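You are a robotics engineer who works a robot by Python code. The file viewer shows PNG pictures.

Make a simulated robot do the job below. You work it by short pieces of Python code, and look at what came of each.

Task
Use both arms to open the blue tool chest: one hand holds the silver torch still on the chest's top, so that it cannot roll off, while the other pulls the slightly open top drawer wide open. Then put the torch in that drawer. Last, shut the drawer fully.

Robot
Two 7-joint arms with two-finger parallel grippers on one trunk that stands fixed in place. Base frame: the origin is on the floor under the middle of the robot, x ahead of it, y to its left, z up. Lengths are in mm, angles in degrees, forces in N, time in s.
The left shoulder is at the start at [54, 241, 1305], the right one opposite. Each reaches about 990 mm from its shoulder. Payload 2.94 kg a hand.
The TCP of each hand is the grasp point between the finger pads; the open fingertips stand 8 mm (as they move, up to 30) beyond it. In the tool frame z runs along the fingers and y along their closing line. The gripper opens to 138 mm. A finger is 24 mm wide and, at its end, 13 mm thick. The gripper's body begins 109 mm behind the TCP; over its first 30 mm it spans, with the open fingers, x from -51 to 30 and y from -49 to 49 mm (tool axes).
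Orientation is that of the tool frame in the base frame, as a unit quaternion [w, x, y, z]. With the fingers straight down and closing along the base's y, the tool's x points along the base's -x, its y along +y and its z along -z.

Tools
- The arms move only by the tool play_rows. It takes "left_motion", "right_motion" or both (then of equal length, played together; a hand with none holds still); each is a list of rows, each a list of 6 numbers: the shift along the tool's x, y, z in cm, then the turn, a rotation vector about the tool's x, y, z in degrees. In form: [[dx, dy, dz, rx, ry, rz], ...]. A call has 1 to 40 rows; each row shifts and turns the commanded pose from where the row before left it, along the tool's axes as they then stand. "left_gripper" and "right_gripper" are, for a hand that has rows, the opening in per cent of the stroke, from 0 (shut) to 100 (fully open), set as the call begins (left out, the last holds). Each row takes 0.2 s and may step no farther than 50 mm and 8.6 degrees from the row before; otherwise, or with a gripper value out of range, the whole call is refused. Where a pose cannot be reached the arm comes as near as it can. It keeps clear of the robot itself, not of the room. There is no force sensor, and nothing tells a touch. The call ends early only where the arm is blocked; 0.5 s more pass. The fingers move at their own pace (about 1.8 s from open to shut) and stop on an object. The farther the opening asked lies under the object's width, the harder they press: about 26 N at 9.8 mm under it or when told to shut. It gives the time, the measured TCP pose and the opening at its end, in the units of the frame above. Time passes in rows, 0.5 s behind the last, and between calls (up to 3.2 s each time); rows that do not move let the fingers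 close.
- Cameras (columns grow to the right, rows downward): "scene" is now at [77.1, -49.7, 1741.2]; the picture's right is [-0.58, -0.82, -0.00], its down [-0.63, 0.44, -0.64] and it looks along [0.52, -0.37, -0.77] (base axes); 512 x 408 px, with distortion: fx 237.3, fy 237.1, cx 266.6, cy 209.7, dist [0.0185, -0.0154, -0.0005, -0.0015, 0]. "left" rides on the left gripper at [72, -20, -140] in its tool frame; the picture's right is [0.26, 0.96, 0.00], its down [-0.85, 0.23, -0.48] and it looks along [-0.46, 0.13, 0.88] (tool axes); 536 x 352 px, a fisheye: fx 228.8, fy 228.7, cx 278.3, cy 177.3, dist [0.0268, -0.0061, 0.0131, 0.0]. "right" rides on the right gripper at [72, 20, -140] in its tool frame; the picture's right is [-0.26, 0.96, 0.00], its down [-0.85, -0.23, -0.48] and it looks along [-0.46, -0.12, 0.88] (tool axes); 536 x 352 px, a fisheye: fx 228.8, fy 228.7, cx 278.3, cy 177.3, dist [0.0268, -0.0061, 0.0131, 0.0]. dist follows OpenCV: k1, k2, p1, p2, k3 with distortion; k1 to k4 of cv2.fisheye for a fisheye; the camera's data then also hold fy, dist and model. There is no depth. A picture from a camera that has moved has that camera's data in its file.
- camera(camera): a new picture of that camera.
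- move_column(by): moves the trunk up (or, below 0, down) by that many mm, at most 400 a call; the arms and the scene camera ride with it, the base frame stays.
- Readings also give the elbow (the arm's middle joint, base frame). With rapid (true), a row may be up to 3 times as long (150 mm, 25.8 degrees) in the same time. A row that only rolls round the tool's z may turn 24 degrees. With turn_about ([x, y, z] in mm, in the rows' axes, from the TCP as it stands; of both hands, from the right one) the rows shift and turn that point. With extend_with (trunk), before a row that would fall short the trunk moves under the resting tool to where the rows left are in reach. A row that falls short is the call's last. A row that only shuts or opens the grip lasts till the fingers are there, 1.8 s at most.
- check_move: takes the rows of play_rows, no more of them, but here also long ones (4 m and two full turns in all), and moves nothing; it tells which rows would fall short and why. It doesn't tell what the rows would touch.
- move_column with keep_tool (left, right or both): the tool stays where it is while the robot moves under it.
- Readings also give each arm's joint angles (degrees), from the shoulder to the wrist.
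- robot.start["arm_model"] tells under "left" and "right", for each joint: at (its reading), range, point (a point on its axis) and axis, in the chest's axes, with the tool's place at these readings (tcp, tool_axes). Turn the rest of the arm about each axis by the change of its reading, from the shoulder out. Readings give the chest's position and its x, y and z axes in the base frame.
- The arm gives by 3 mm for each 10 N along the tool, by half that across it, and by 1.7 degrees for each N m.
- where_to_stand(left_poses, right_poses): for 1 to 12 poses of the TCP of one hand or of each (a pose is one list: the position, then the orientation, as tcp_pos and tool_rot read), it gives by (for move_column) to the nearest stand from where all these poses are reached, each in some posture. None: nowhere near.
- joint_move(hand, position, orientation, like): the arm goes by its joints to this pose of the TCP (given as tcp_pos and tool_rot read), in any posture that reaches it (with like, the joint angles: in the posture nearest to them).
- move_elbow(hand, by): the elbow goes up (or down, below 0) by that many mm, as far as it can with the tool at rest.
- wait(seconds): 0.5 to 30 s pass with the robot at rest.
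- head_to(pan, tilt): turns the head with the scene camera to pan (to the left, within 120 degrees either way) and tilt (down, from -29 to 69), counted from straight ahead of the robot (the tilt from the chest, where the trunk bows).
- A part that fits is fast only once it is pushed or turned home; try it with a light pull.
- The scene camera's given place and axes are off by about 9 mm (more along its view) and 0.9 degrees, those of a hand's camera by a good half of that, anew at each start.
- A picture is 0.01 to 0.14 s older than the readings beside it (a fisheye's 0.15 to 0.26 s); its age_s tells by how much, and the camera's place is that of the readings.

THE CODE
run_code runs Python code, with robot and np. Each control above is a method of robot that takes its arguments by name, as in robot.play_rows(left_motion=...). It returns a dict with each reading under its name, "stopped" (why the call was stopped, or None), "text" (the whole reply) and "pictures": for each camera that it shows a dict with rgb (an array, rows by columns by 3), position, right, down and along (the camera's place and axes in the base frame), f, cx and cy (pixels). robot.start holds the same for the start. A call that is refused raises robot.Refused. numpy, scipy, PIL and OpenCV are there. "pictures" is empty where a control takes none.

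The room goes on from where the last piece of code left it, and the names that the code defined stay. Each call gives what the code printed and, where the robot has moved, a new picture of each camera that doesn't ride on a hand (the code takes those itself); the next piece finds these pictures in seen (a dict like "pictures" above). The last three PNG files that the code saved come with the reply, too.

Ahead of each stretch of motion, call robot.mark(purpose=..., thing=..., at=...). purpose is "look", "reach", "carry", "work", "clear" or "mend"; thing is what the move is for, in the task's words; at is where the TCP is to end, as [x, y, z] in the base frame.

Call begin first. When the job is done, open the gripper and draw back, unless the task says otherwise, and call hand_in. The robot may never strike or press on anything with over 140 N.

Request:
begin()

```text
The code runs in /workdir/runs/start0.
time_s: 0.0
left_tcp_pos: [655.4, -60.2, 1288.9]
left_tool_rot: [-0.001, 0.0, 1.0, 0.0]
left_grip_width: 137.6
left_joint angles: [107.3, 13.4, -49.3, 47.7, 85.3, -115.2, 58.2]
left_elbow: [406.7, 155.1, 1402.2]
right_tcp_pos: [300.1, -414.1, 1195.2]
right_tool_rot: [0.0, -0.001, 1.0, 0.0]
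right_grip_width: 138.2
right_joint angles: [-0.8, 93.4, 30.6, 120.4, -72.0, 111.9, -145.3]
right_elbow: [59.5, -618.0, 1313.8]
trunk travel left (down, up): [-450.0, 284.0]
chest position: [12.6, 0.5, 1278.6]
chest axes: [[0.9994, -0.0004, -0.035], [0.0004, 1.0, 0.0005], [0.035, -0.0005, 0.9994]]
head pan, tilt: [-35.1, 50.4]
at 0 s; pictures: scene
```

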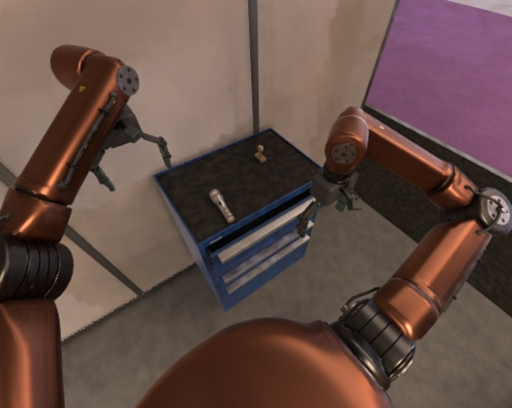

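```python
import json, pprint
from PIL import Image
s=robot.start
print(s.keys())
for k,v in s.items():
    if k not in('pictures','text'): print(k, v)
P={}
for c in ['scene','left','right']:
    r=robot.camera(camera=c)
    p=r['pictures'][c]; P[c]=p
    print(c,{k:v for k,v in p.items() if k!='rgb'})
    im=Image.fromarray(p['rgb'])
    im.resize((im.width*3,im.height*3),Image.LANCZOS).save(f'{c}0.png')
```

```text
dict_keys(['stopped', 'text', 'time_s', 'left_tcp_pos', 'left_tool_rot', 'left_grip_width', 'left_joint angles', 'left_elbow', 'right_tcp_pos', 'right_tool_rot', 'right_grip_width', 'right_joint angles', 'right_elbow', 'trunk travel left (down, up)', 'chest position', 'chest axes', 'head pan, tilt', 'pictures', 'arm_model'])
stopped None
time_s 0.0
left_tcp_pos [655.4, -60.2, 1288.9]
left_tool_rot [-0.001, 0.0, 1.0, 0.0]
left_grip_width 137.6
left_joint angles [107.3, 13.4, -49.3, 47.7, 85.3, -115.2, 58.2]
left_elbow [406.7, 155.1, 1402.2]
right_tcp_pos [300.1, -414.1, 1195.2]
right_tool_rot [0.0, -0.001, 1.0, 0.0]
right_grip_width 138.2
right_joint angles [-0.8, 93.4, 30.6, 120.4, -72.0, 111.9, -145.3]
right_elbow [59.5, -618.0, 1313.8]
trunk travel left (down, up) [-450.0, 284.0]
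chest position [12.6, 0.5, 1278.6]
chest axes [[0.9994, -0.0004, -0.035], [0.0004, 1.0, 0.0005], [0.035, -0.0005, 0.9994]]
head pan, tilt [-35.1, 50.4]
arm_model {'left': {'at': [107.29, 13.36, -49.32, 47.65, 85.26, -115.17, 58.19], 'range': [[-66.0, 170.0], [-23.0, 147.0], [-147.0, 147.0], [2.0, 144.0], [-164.0, 164.0], [-115.0, 115.0], [-172.0, 172.0]], 'point': [[19.6, 175.6, 0.0], [40.4, 241.2, 27.0], [147.4, 224.2, 56.7], [389.4, 155.9, 137.2], [468.0, 86.6, 184.6], [632.4, -59.5, 290.3], [634.2, -59.5, 235.3]], 'axis': [[0.0001, -0.9555, -0.295], [-0.2976, -0.2817, 0.9122], [-0.9526, 0.1513, -0.264], [0.1842, -0.404, -0.896], [-0.4626, 0.7687, -0.4417], [-0.849, -0.5275, -0.0289], [-0.0343, 0.0004, 0.9994]], 'slides': [False, False, False, False, False, False, False], 'tcp': [641.2, -59.6, 33.5], 'tool_axes': [[-0.9994, -0.0006, -0.0343], [-0.0005, 1.0, -0.0004], [0.0343, -0.0004, -0.9994]]}, 'right': {'at': [-0.76, 93.35, 30.56, 120.41, -72.01, 111.88, -145.29], 'range': [[-66.0, 170.0], [-23.0, 147.0], [-147.0, 147.0], [2.0, 144.0], [-164.0, 164.0], [-115.0, 115.0], [-172.0, 172.0]], 'point': [[19.6, -174.3, 0.2], [19.3, -248.2, 0.2], [18.9, -360.4, 6.8], [45.6, -621.1, 38.0], [142.3, -589.6, 91.7], [281.2, -411.6, 184.1], [283.1, -411.6, 129.1]], 'axis': [[-0.0001, -0.9552, 0.296], [-0.9999, 0.0039, 0.0123], [-0.0032, -0.9983, 0.059], [-0.4977, 0.0528, 0.8657], [0.7496, 0.5283, 0.3987], [-0.5687, 0.8223, -0.0204], [0.0349, -0.0006, -0.9994]], 'slides': [False, False, False, False, False, False, False], 'tcp': [290.2, -411.7, -72.7], 'tool_axes': [[-0.9994, 0.0004, -0.0349], [0.0005, 1.0, -0.0006], [0.0349, -0.0006, -0.9994]]}}
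scene {'position': array([  77.1,  -49.7, 1741.2]), 'right': array([-5.758e-01, -8.176e-01, -2.000e-04]), 'down': array([-0.6302,  0.4439, -0.637 ]), 'along': array([ 0.521 , -0.3666, -0.7708]), 'f': 237.3, 'cx': 266.6, 'cy': 209.7, 'fy': 237.1, 'dist': array([ 0.0185, -0.0154, -0.0005, -0.0015,  0.    ]), 'model': 'radial', 'age_s': 0.05}
left {'position': array([ 582.1,  -81.1, 1430.3]), 'right': array([-2.619e-01,  9.650e-01, -2.000e-04]), 'down': array([0.8488, 0.2305, 0.4758]), 'along': array([ 0.4592,  0.1245, -0.8796]), 'f': 228.8, 'cx': 278.3, 'cy': 177.3, 'fy': 228.7, 'dist': array([ 0.0268, -0.0061,  0.0131,  0.    ]), 'model': 'fisheye', 'age_s': 0.231}
right {'position': array([ 226.7, -394.1, 1335.4]), 'right': array([ 2.622e-01,  9.650e-01, -2.000e-04]), 'down': array([ 0.8496, -0.2308,  0.4743]), 'along': array([ 0.4577, -0.1245, -0.8803]), 'f': 228.8, 'cx': 278.3, 'cy': 177.3, 'fy': 228.7, 'dist': array([ 0.0268, -0.0061,  0.0131,  0.    ]), 'model': 'fisheye', 'age_s': 0.164}
at 0 s; pictures: scene0.png, left0.png, right0.png
```

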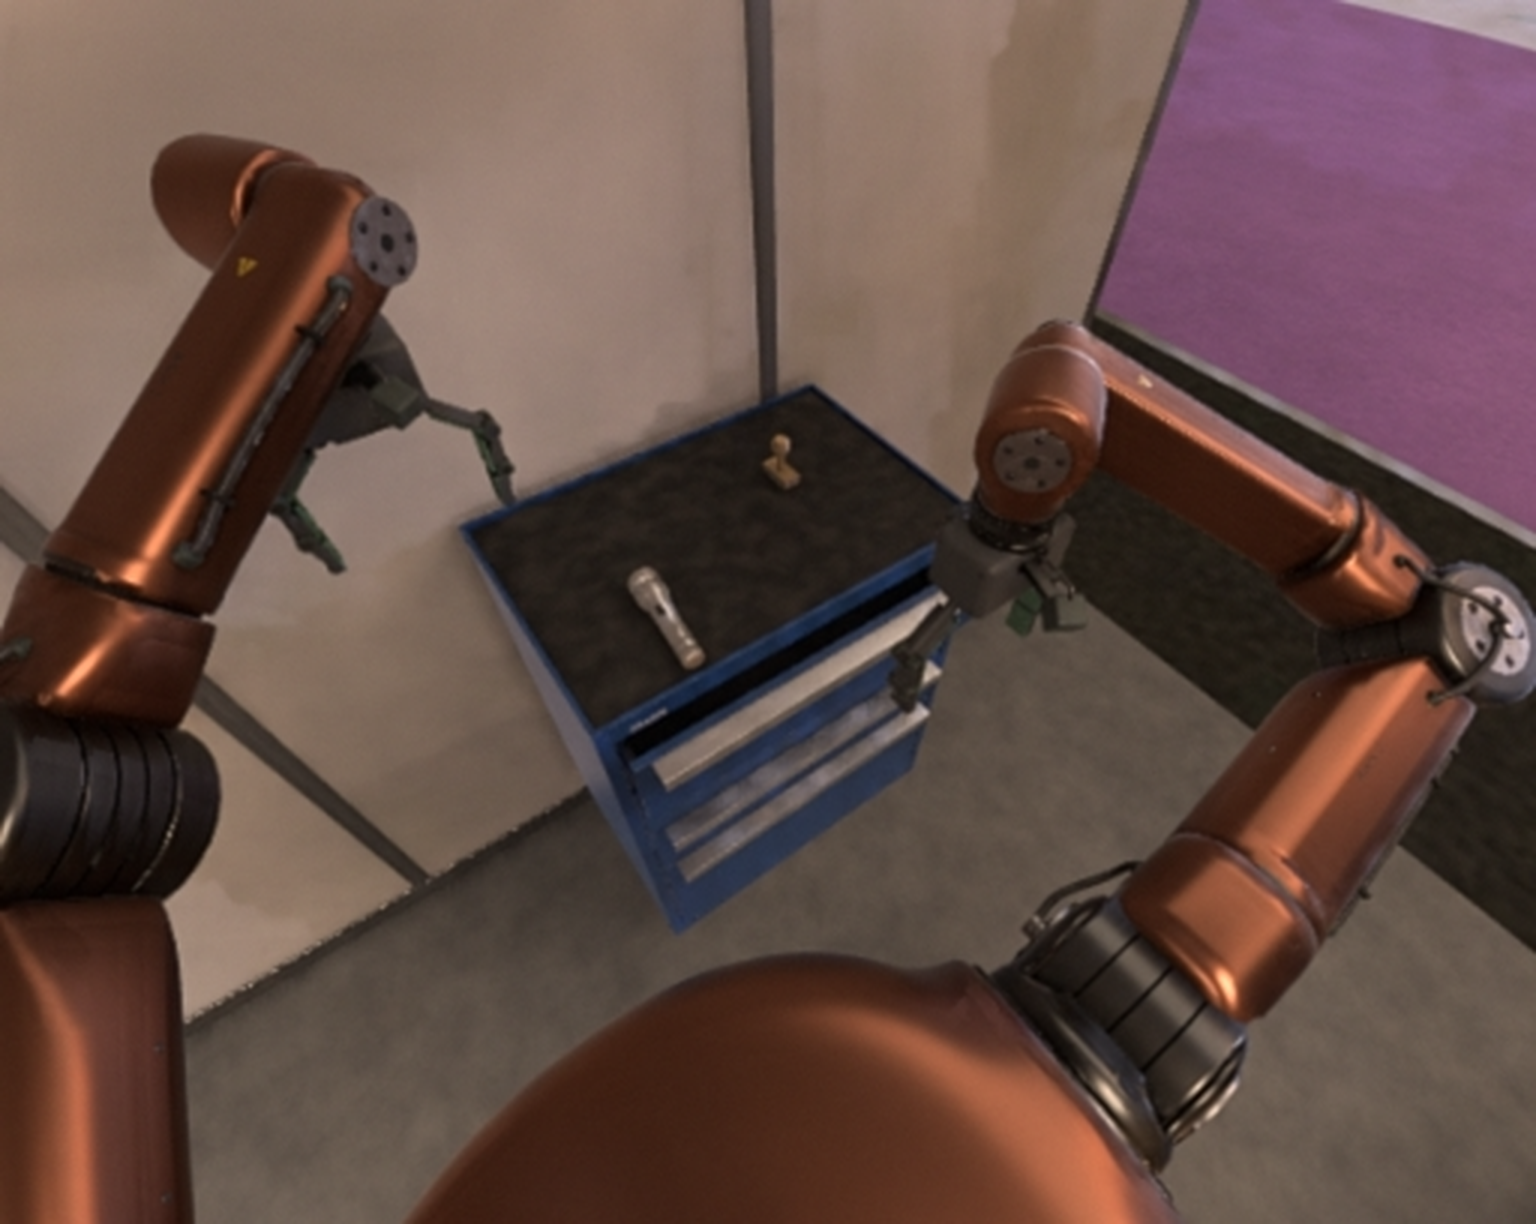

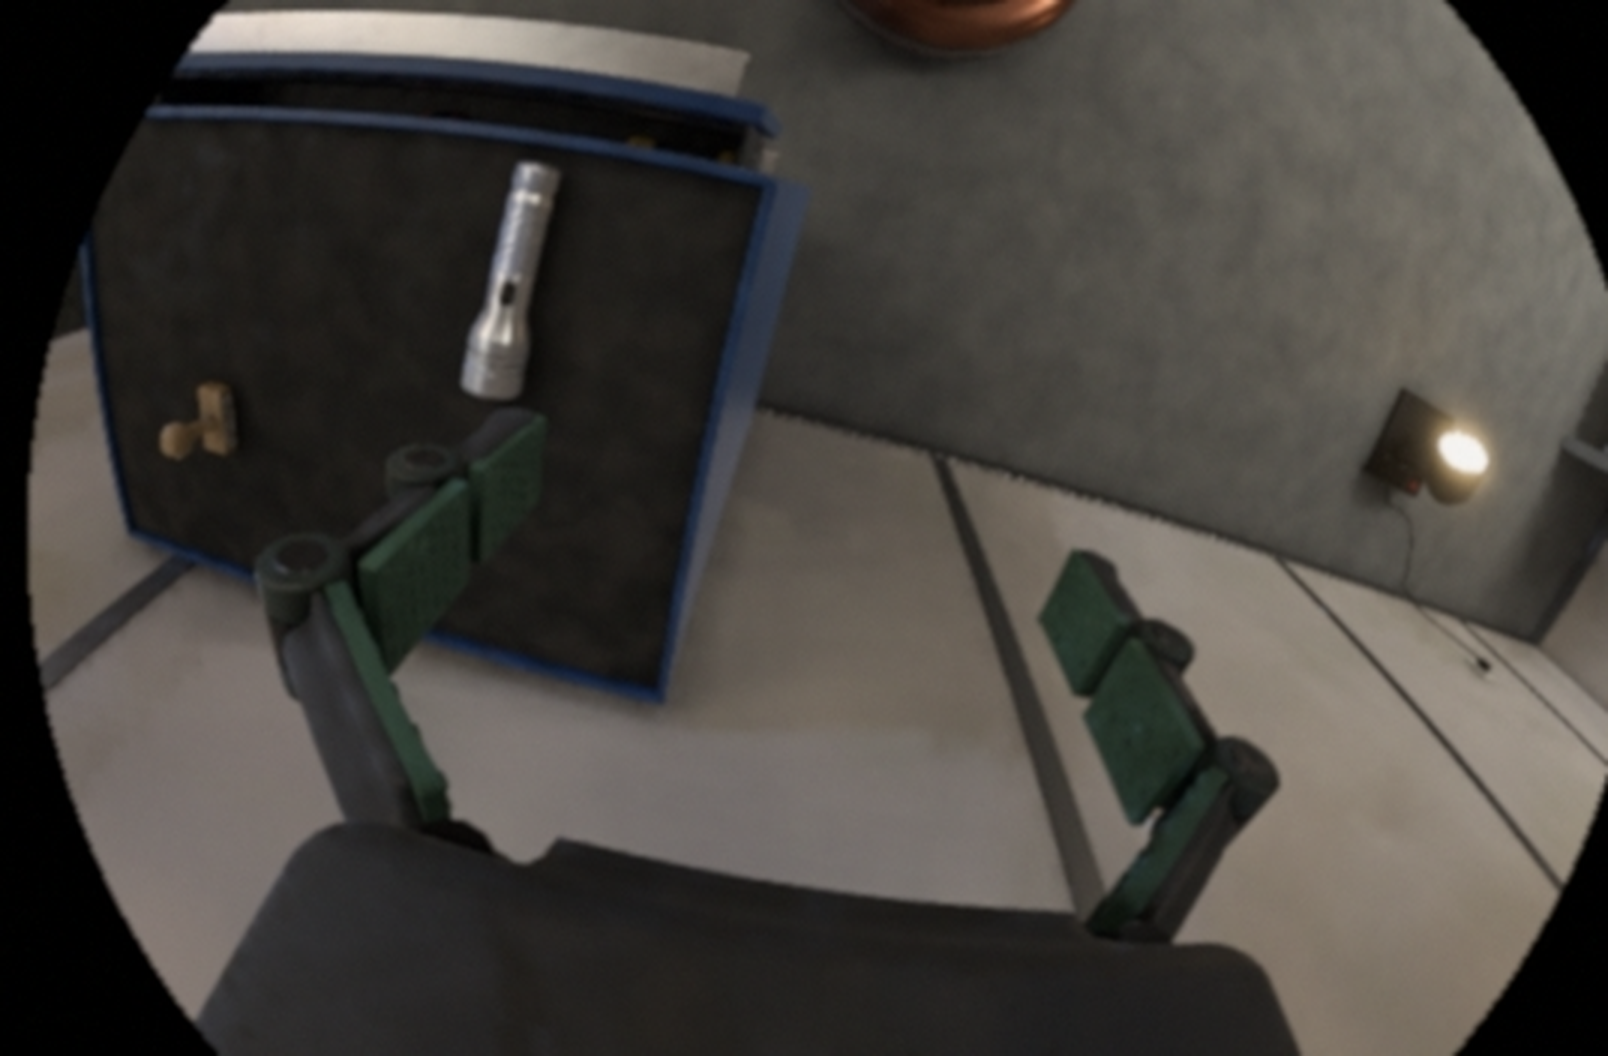

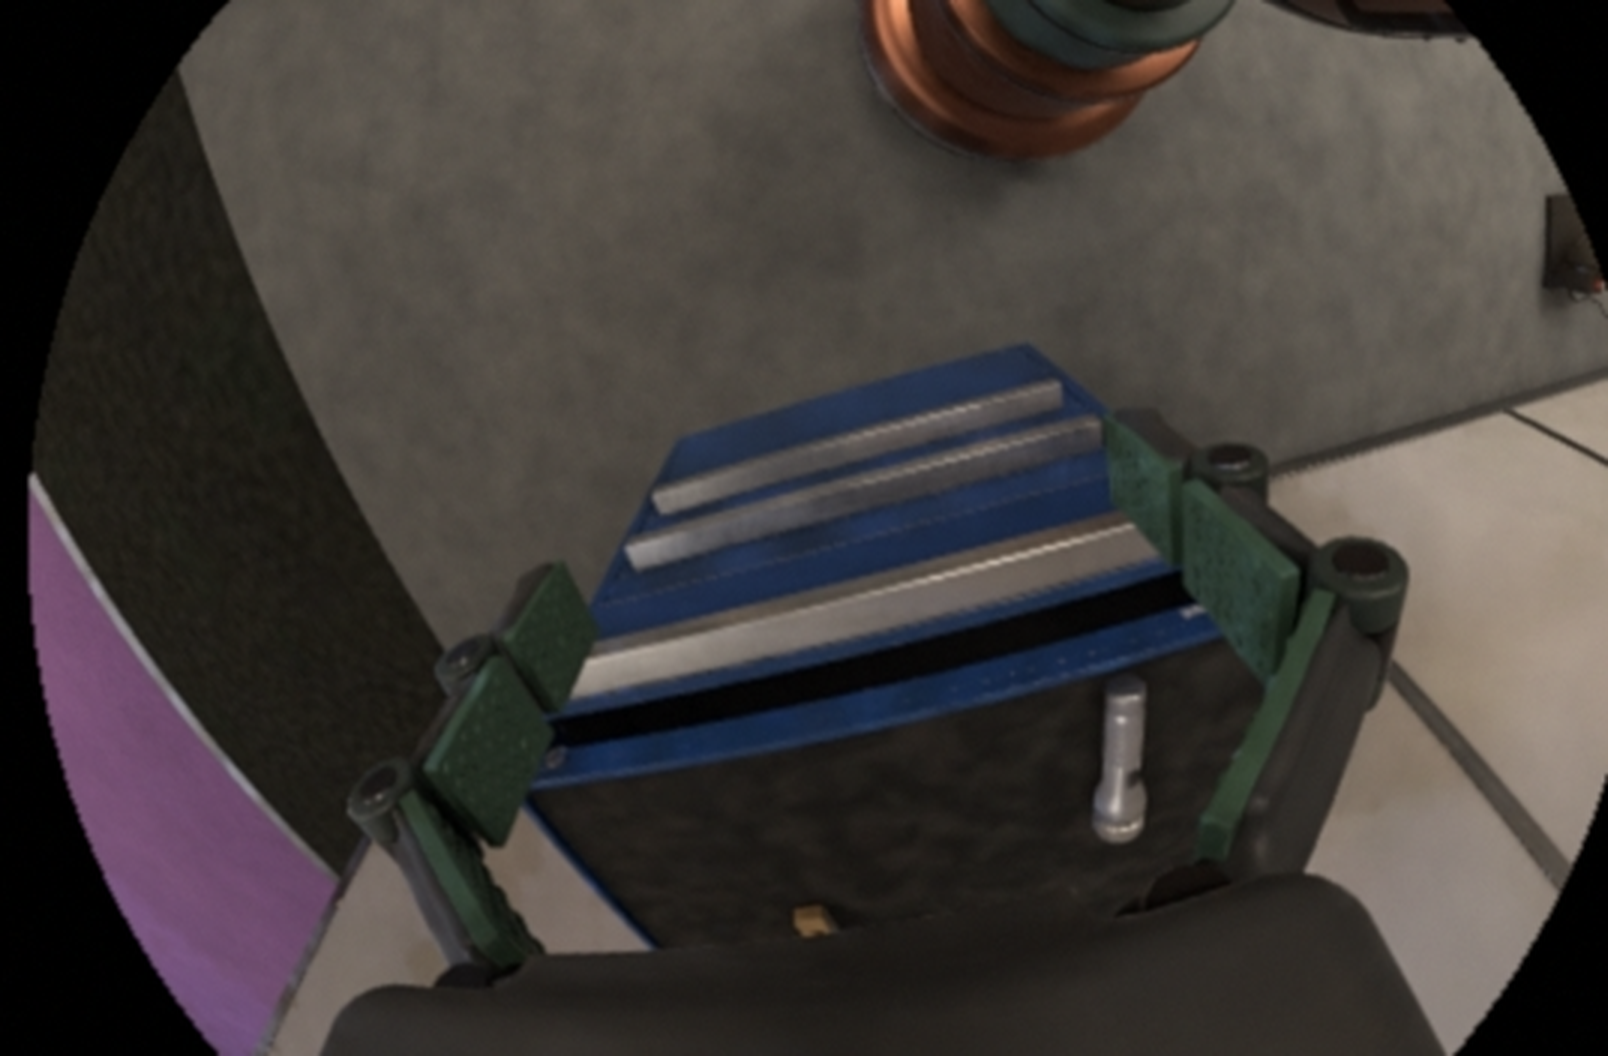

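```python
import cv2
from scipy.spatial.transform import Rotation as Rot
def Kof(p): return np.array([[p['f'],0,p['cx']],[0,p.get('fy',p['f']),p['cy']],[0,0,1.]])
def Rof(p): return np.array([p['right'],p['down'],p['along']]).T
def ray(p,uv):
    uv=np.array(uv,float).reshape(1,1,2)
    if p['model']=='fisheye':
        x=(uv[0,0,0]-p['cx'])/p['f']; y=(uv[0,0,1]-p['cy'])/p['fy']
        td=np.hypot(x,y); th=td; k=p['dist']
        for i in range(30):
            th=td/(1+k[0]*th**2+k[1]*th**4+k[2]*th**6+k[3]*th**8)
        d=np.array([x/td*np.sin(th),y/td*np.sin(th),np.cos(th)])
    else:
        n=cv2.undistortPoints(uv,Kof(p),np.array(p['dist']))[0,0]
        d=np.array([n[0],n[1],1])
    d=Rof(p)@d
    return np.array(p['position'],float),d/np.linalg.norm(d)
def proj(p,X):
    X=np.atleast_2d(np.array(X,float))
    c=(X-p['position'])@Rof(p)
    if p['model']=='fisheye':
        r=np.hypot(c[:,0],c[:,1]); th=np.arctan2(r,c[:,2]); k=p['dist']
        td=th*(1+k[0]*th**2+k[1]*th**4+k[2]*th**6+k[3]*th**8)
        return np.stack([p['cx']+p['f']*td*c[:,0]/r,p['cy']+p['fy']*td*c[:,1]/r],1)
    return cv2.projectPoints(c,np.zeros(3),np.zeros(3),Kof(p),np.array(p['dist']))[0][:,0]
def tri(obs):
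    A=np.zeros((3,3));b=np.zeros(3);R=[]
    for p,uv in obs:
        o,d=ray(p,uv);M=np.eye(3)-np.outer(d,d);A+=M;b+=M@o;R.append((o,M))
    X=np.linalg.solve(A,b)
    return X.round(1),[round(float(np.linalg.norm(M@(X-o))),1) for o,M in R]
def onplane(p,uv,ax,val):
    o,d=ray(p,uv);return (o+d*(val-o[ax])/d[ax]).round(1)
def u3(x,y,s=3): return ((x+.5)/s-.5,(y+.5)/s-.5)
def crop(p,box,s,name,gamma=1.0):
    a=p['rgb'].astype(float)/255
    a=(a**gamma*255).astype(np.uint8)
    im=Image.fromarray(a).crop(box); im=im.resize((im.width*s,im.height*s),Image.BICUBIC); im.save(name)
S,L,R=P['scene'],P['left'],P['right']
print('top FL',tri([(S,u3(594,733)),(L,u3(772,180))]))
print('top BL',tri([(S,u3(461,526)),(L,u3(664,702))]))
print('top BR',tri([(S,u3(812,385)),(L,u3(130,535))]))
print('torch tail',tri([(S,u3(694,660)),(L,u3(538,168)),(R,u3(1127,686))]))
print('torch head',tri([(S,u3(640,577)),(L,u3(491,388)),(R,u3(1118,828))]))
print('button',tri([(S,u3(658,609)),(L,u3(508,292)),(R,u3(1136,778))]))
print('handle L front',tri([(S,u3(668,783)),(L,u3(750,55))]))
print('handle L back',tri([(S,u3(655,765)),(L,u3(738,97))]))
print('bottom FL',tri([(S,u3(680,933)),(R,u3(1027,343))]))
print('bottom FR',tri([(S,u3(912,770)),(R,u3(680,440))]))
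print('h2 L',tri([(S,u3(675,848)),(R,u3(1098,425))]))
print('h3 L',tri([(S,u3(688,879)),(R,u3(1060,388))]))
print('stamp',tri([(S,u3(780,443)),(L,u3(176,440))]))
crop(S,(185,170,335,320),9,'a.png',0.7)
crop(L,(130,0,290,140),9,'b.png',0.6)
crop(R,(165,105,425,290),6,'c.png',0.7)
```

```text
top FL (array([ 585.2, -112.4, 1007.6]), [6.8, 6.8])
top BL (array([ 864.8,  -97.5, 1140.4]), [9.5, 9.5])
top BR (array([ 991.9, -718.9, 1032.7]), [13.0, 13.0])
torch tail (array([ 609.9, -269. ,  981.1]), [18.2, 7.7, 15.3])
torch head (array([ 769.1, -277.9,  995.4]), [22.1, 10.8, 14.3])
button (array([ 694.1, -266.9, 1003.9]), [21.0, 9.7, 15.6])
handle L front (array([ 505.7, -156.4,  952.8]), [3.2, 3.2])
handle L back (array([ 535.7, -155.6,  955.1]), [4.0, 4.0])
bottom FL (array([ 598.6, -117.3,  112.2]), [26.2, 26.2])
bottom FR (array([ 608.5, -792.6,  121.8]), [24.4, 24.4])
h2 L (array([ 576.2, -153.7,  581.1]), [15.8, 15.8])
h3 L (array([ 570.2, -158.4,  444.1]), [17.5, 17.5])
stamp (array([ 824.8, -536.7, 1086.2]), [11.3, 11.3])
at 0 s; pictures: a.png, b.png, c.png
```

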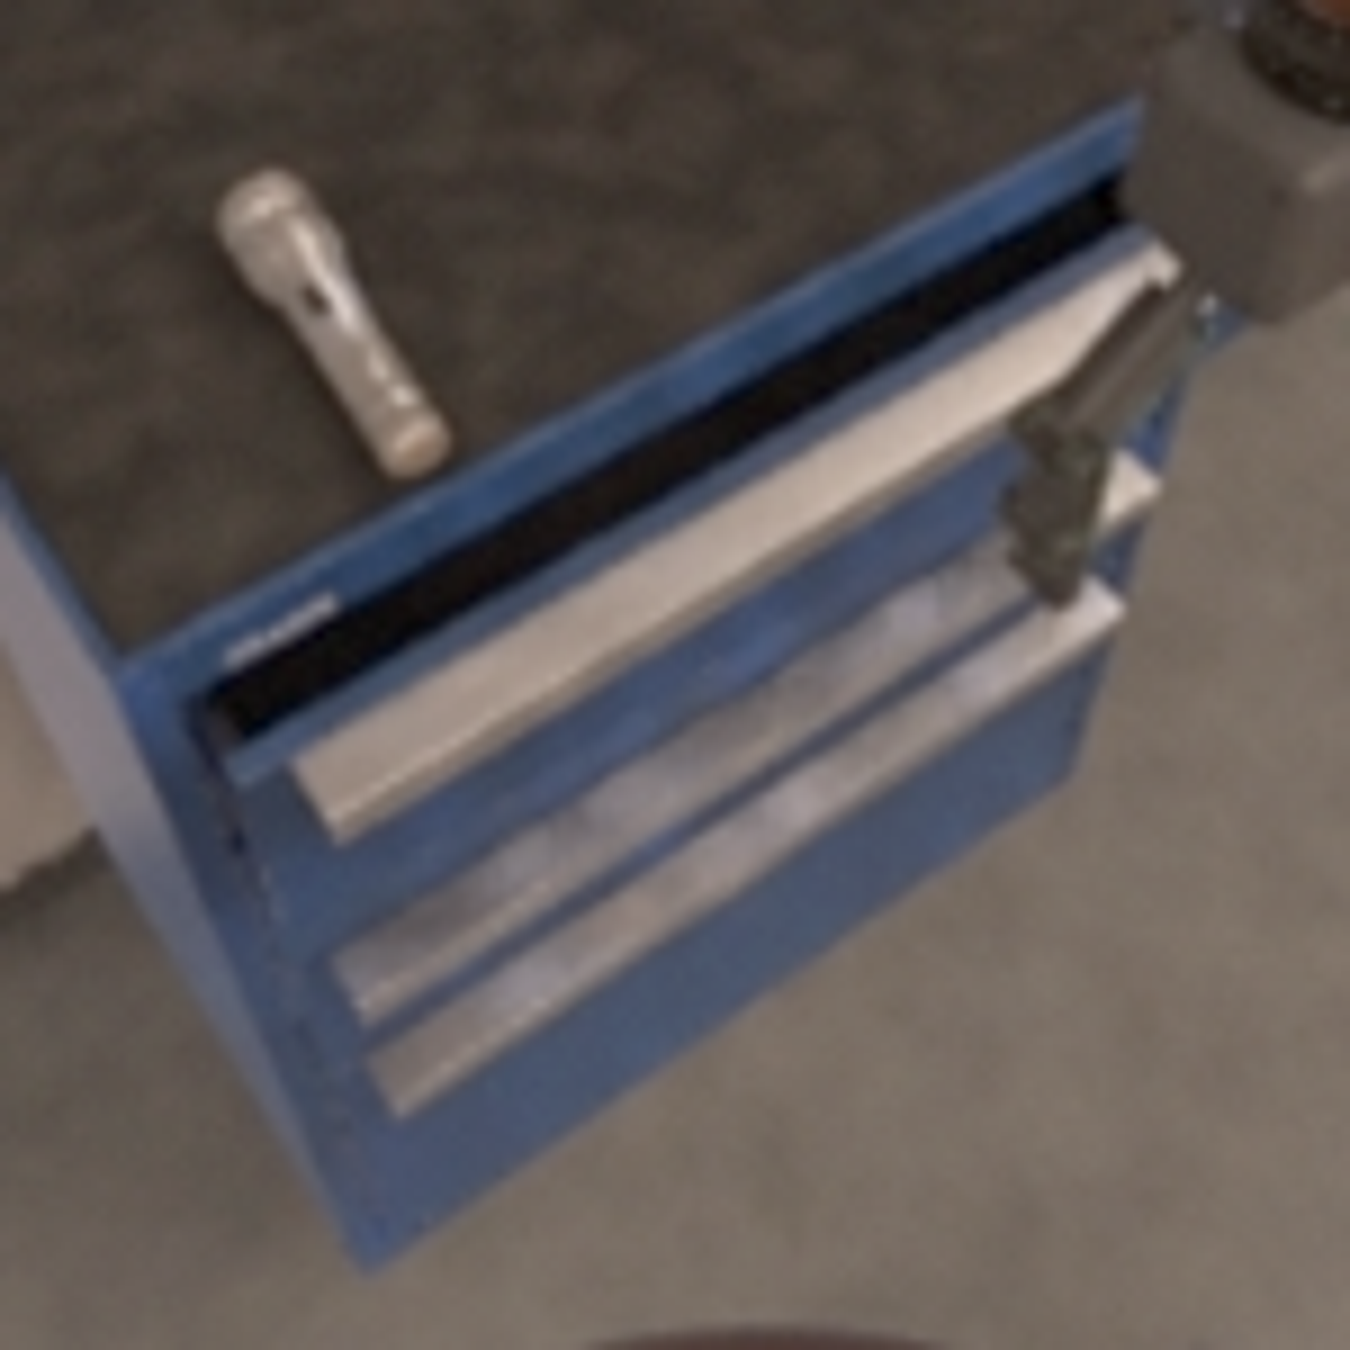

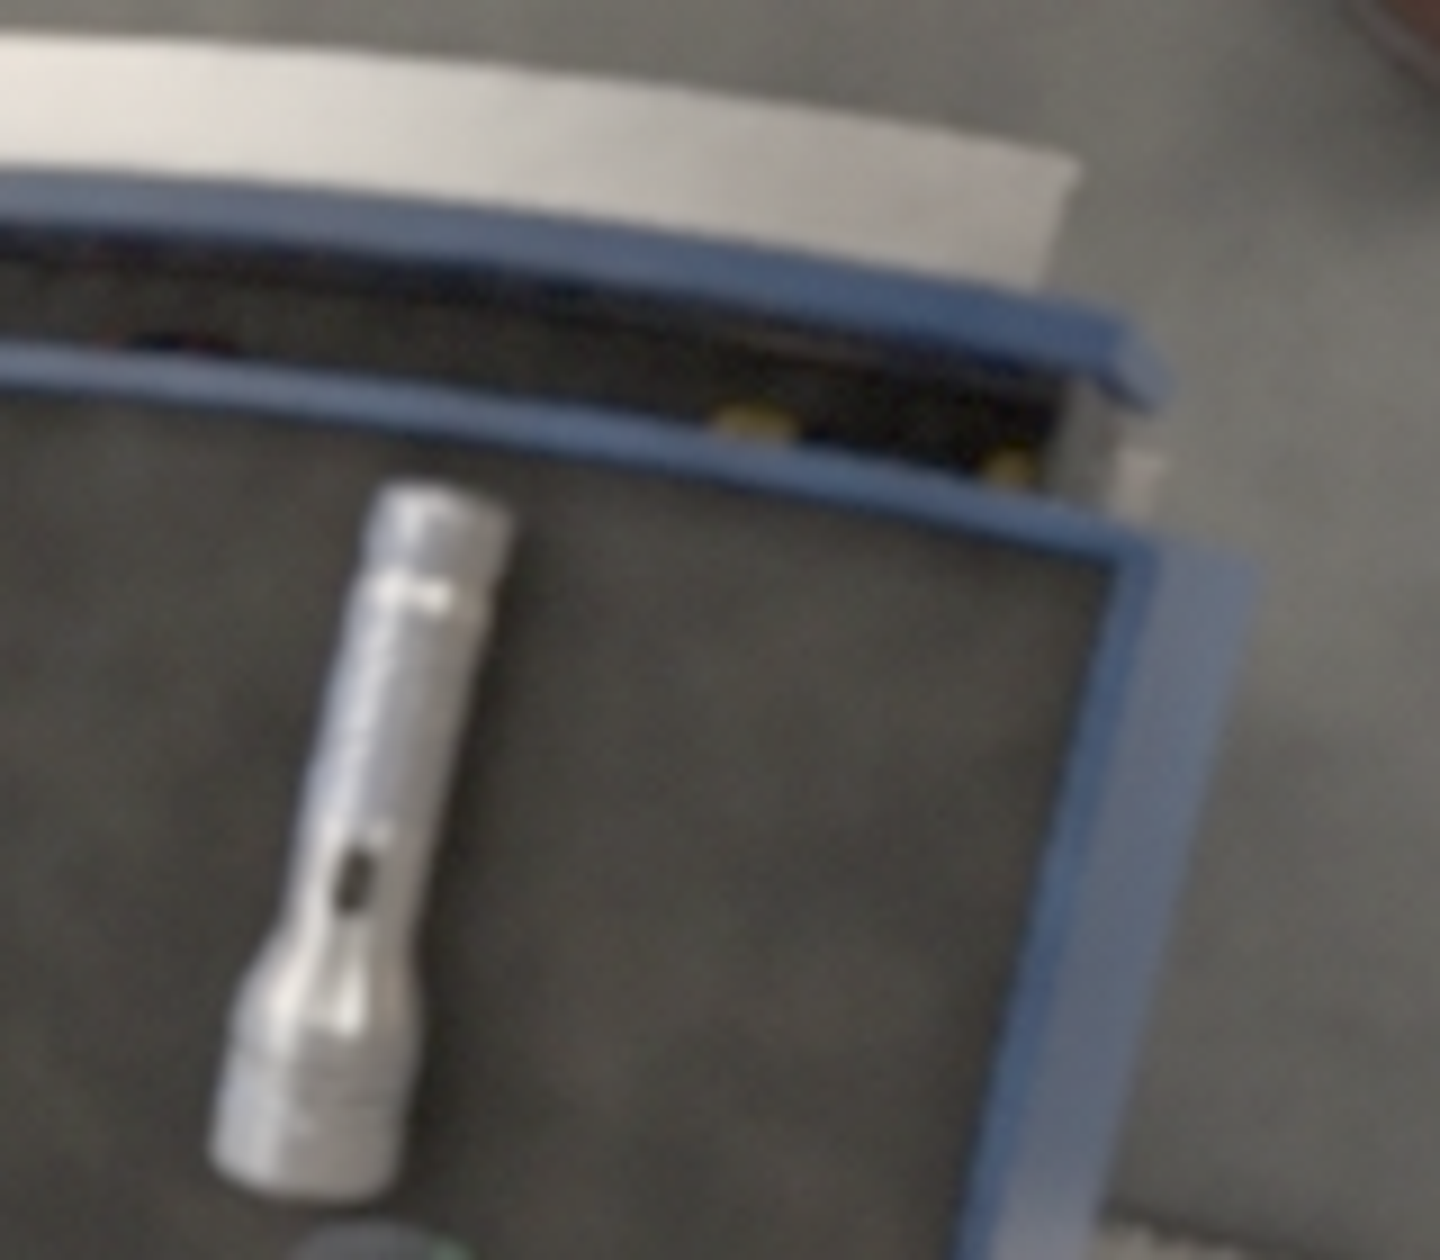

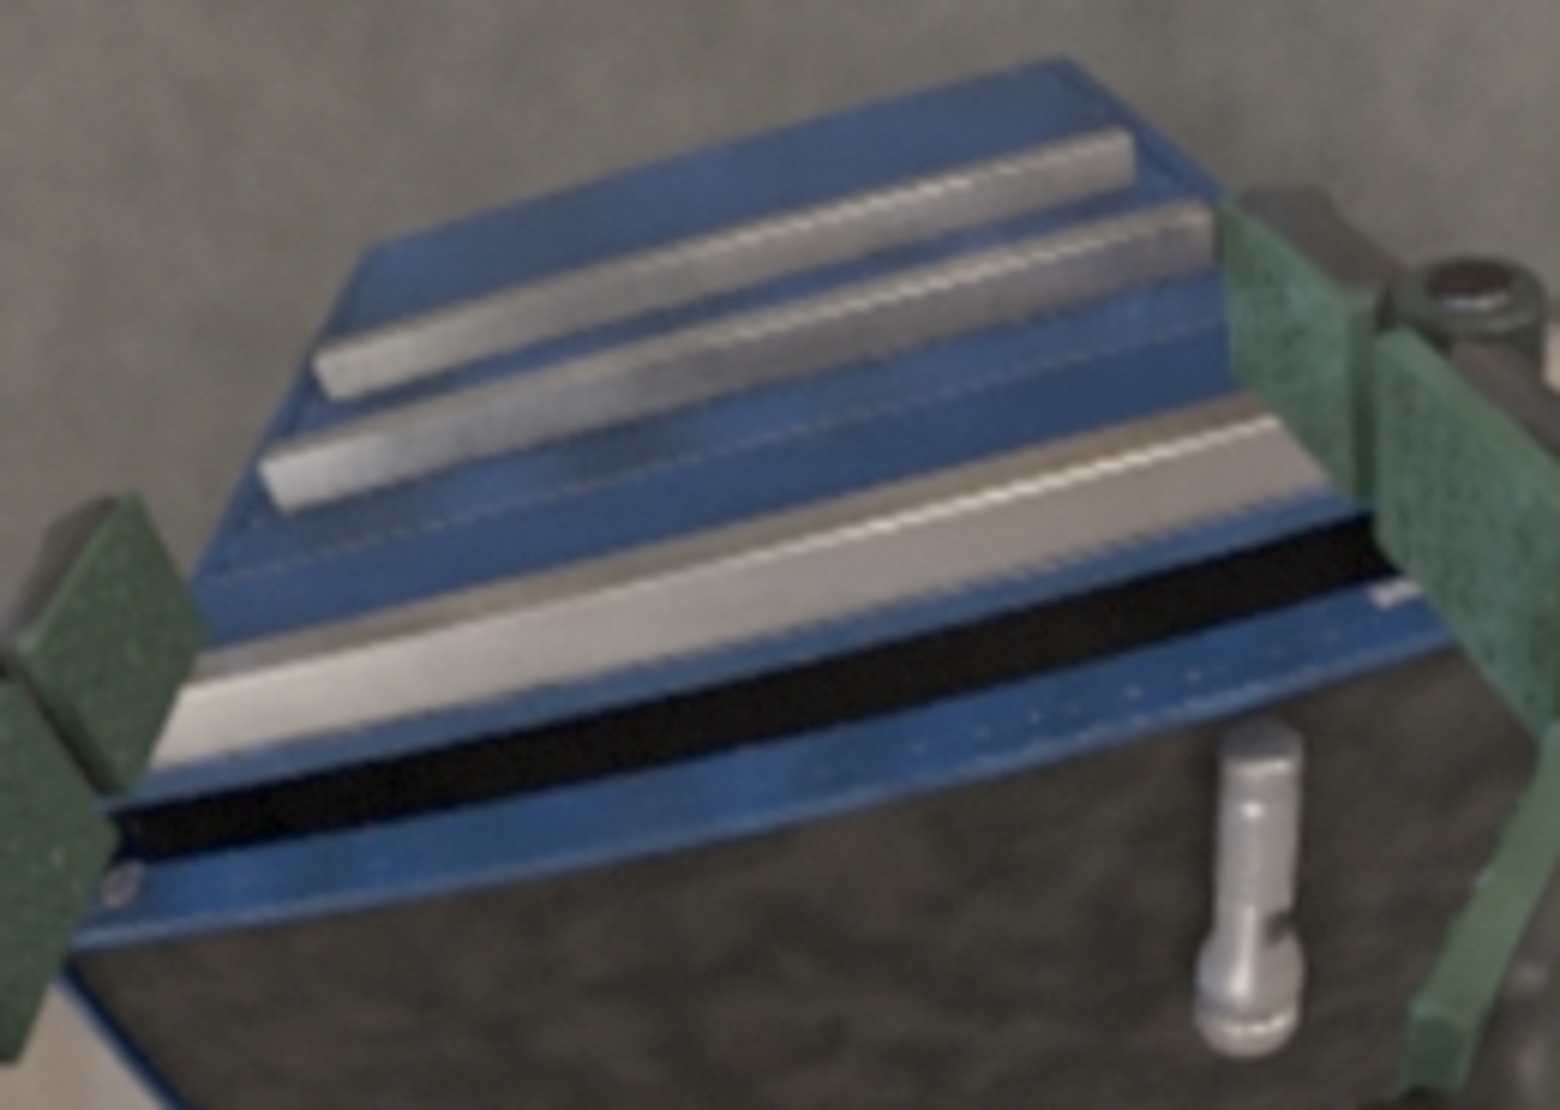

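```python
def grab(c,n=6):
    acc=None
    for i in range(n):
        p=robot.camera(camera=c)['pictures'][c]
        acc=p['rgb'].astype(float) if acc is None else acc+p['rgb']
    p=dict(p); p['rgb']=(acc/n).round().astype(np.uint8); return p
S,L,R=grab('scene'),grab('left'),grab('right')
from PIL import ImageDraw
def gcrop(p,box,s,name,gamma=0.7,pts=None,lines=None,step=10):
    a=p['rgb'].astype(float)/255
    a=(a**gamma*255).astype(np.uint8)
    im=Image.fromarray(a).crop(box); im=im.resize((im.width*s,im.height*s),Image.BICUBIC)
    d=ImageDraw.Draw(im)
    f=lambda u,v:((u-box[0]+.5)*s-.5,(v-box[1]+.5)*s-.5)
    for u in range((box[0]//step+1)*step,box[2],step):
        x,_=f(u,0); d.line([(x,0),(x,8)],fill=(255,255,0)); d.text((x+2,8),str(u),fill=(255,255,0))
    for v in range((box[1]//step+1)*step,box[3],step):
        _,y=f(0,v); d.line([(0,y),(8,y)],fill=(255,255,0)); d.text((10,y-5),str(v),fill=(255,255,0))
    if pts is not None:
        for u,v in pts:
            x,y=f(u,v); d.ellipse([x-3,y-3,x+3,y+3],outline=(255,0,0))
    if lines is not None:
        for ln in lines:
            d.line([f(u,v) for u,v in ln],fill=(255,0,0))
    im.save(name)
gcrop(S,(140,115,340,320),7,'a.png')
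gcrop(L,(10,0,280,245),6,'b.png')
gcrop(R,(160,100,440,325),6,'c.png')
```

```text
at 0 s; pictures: a.png, b.png, c.png
```

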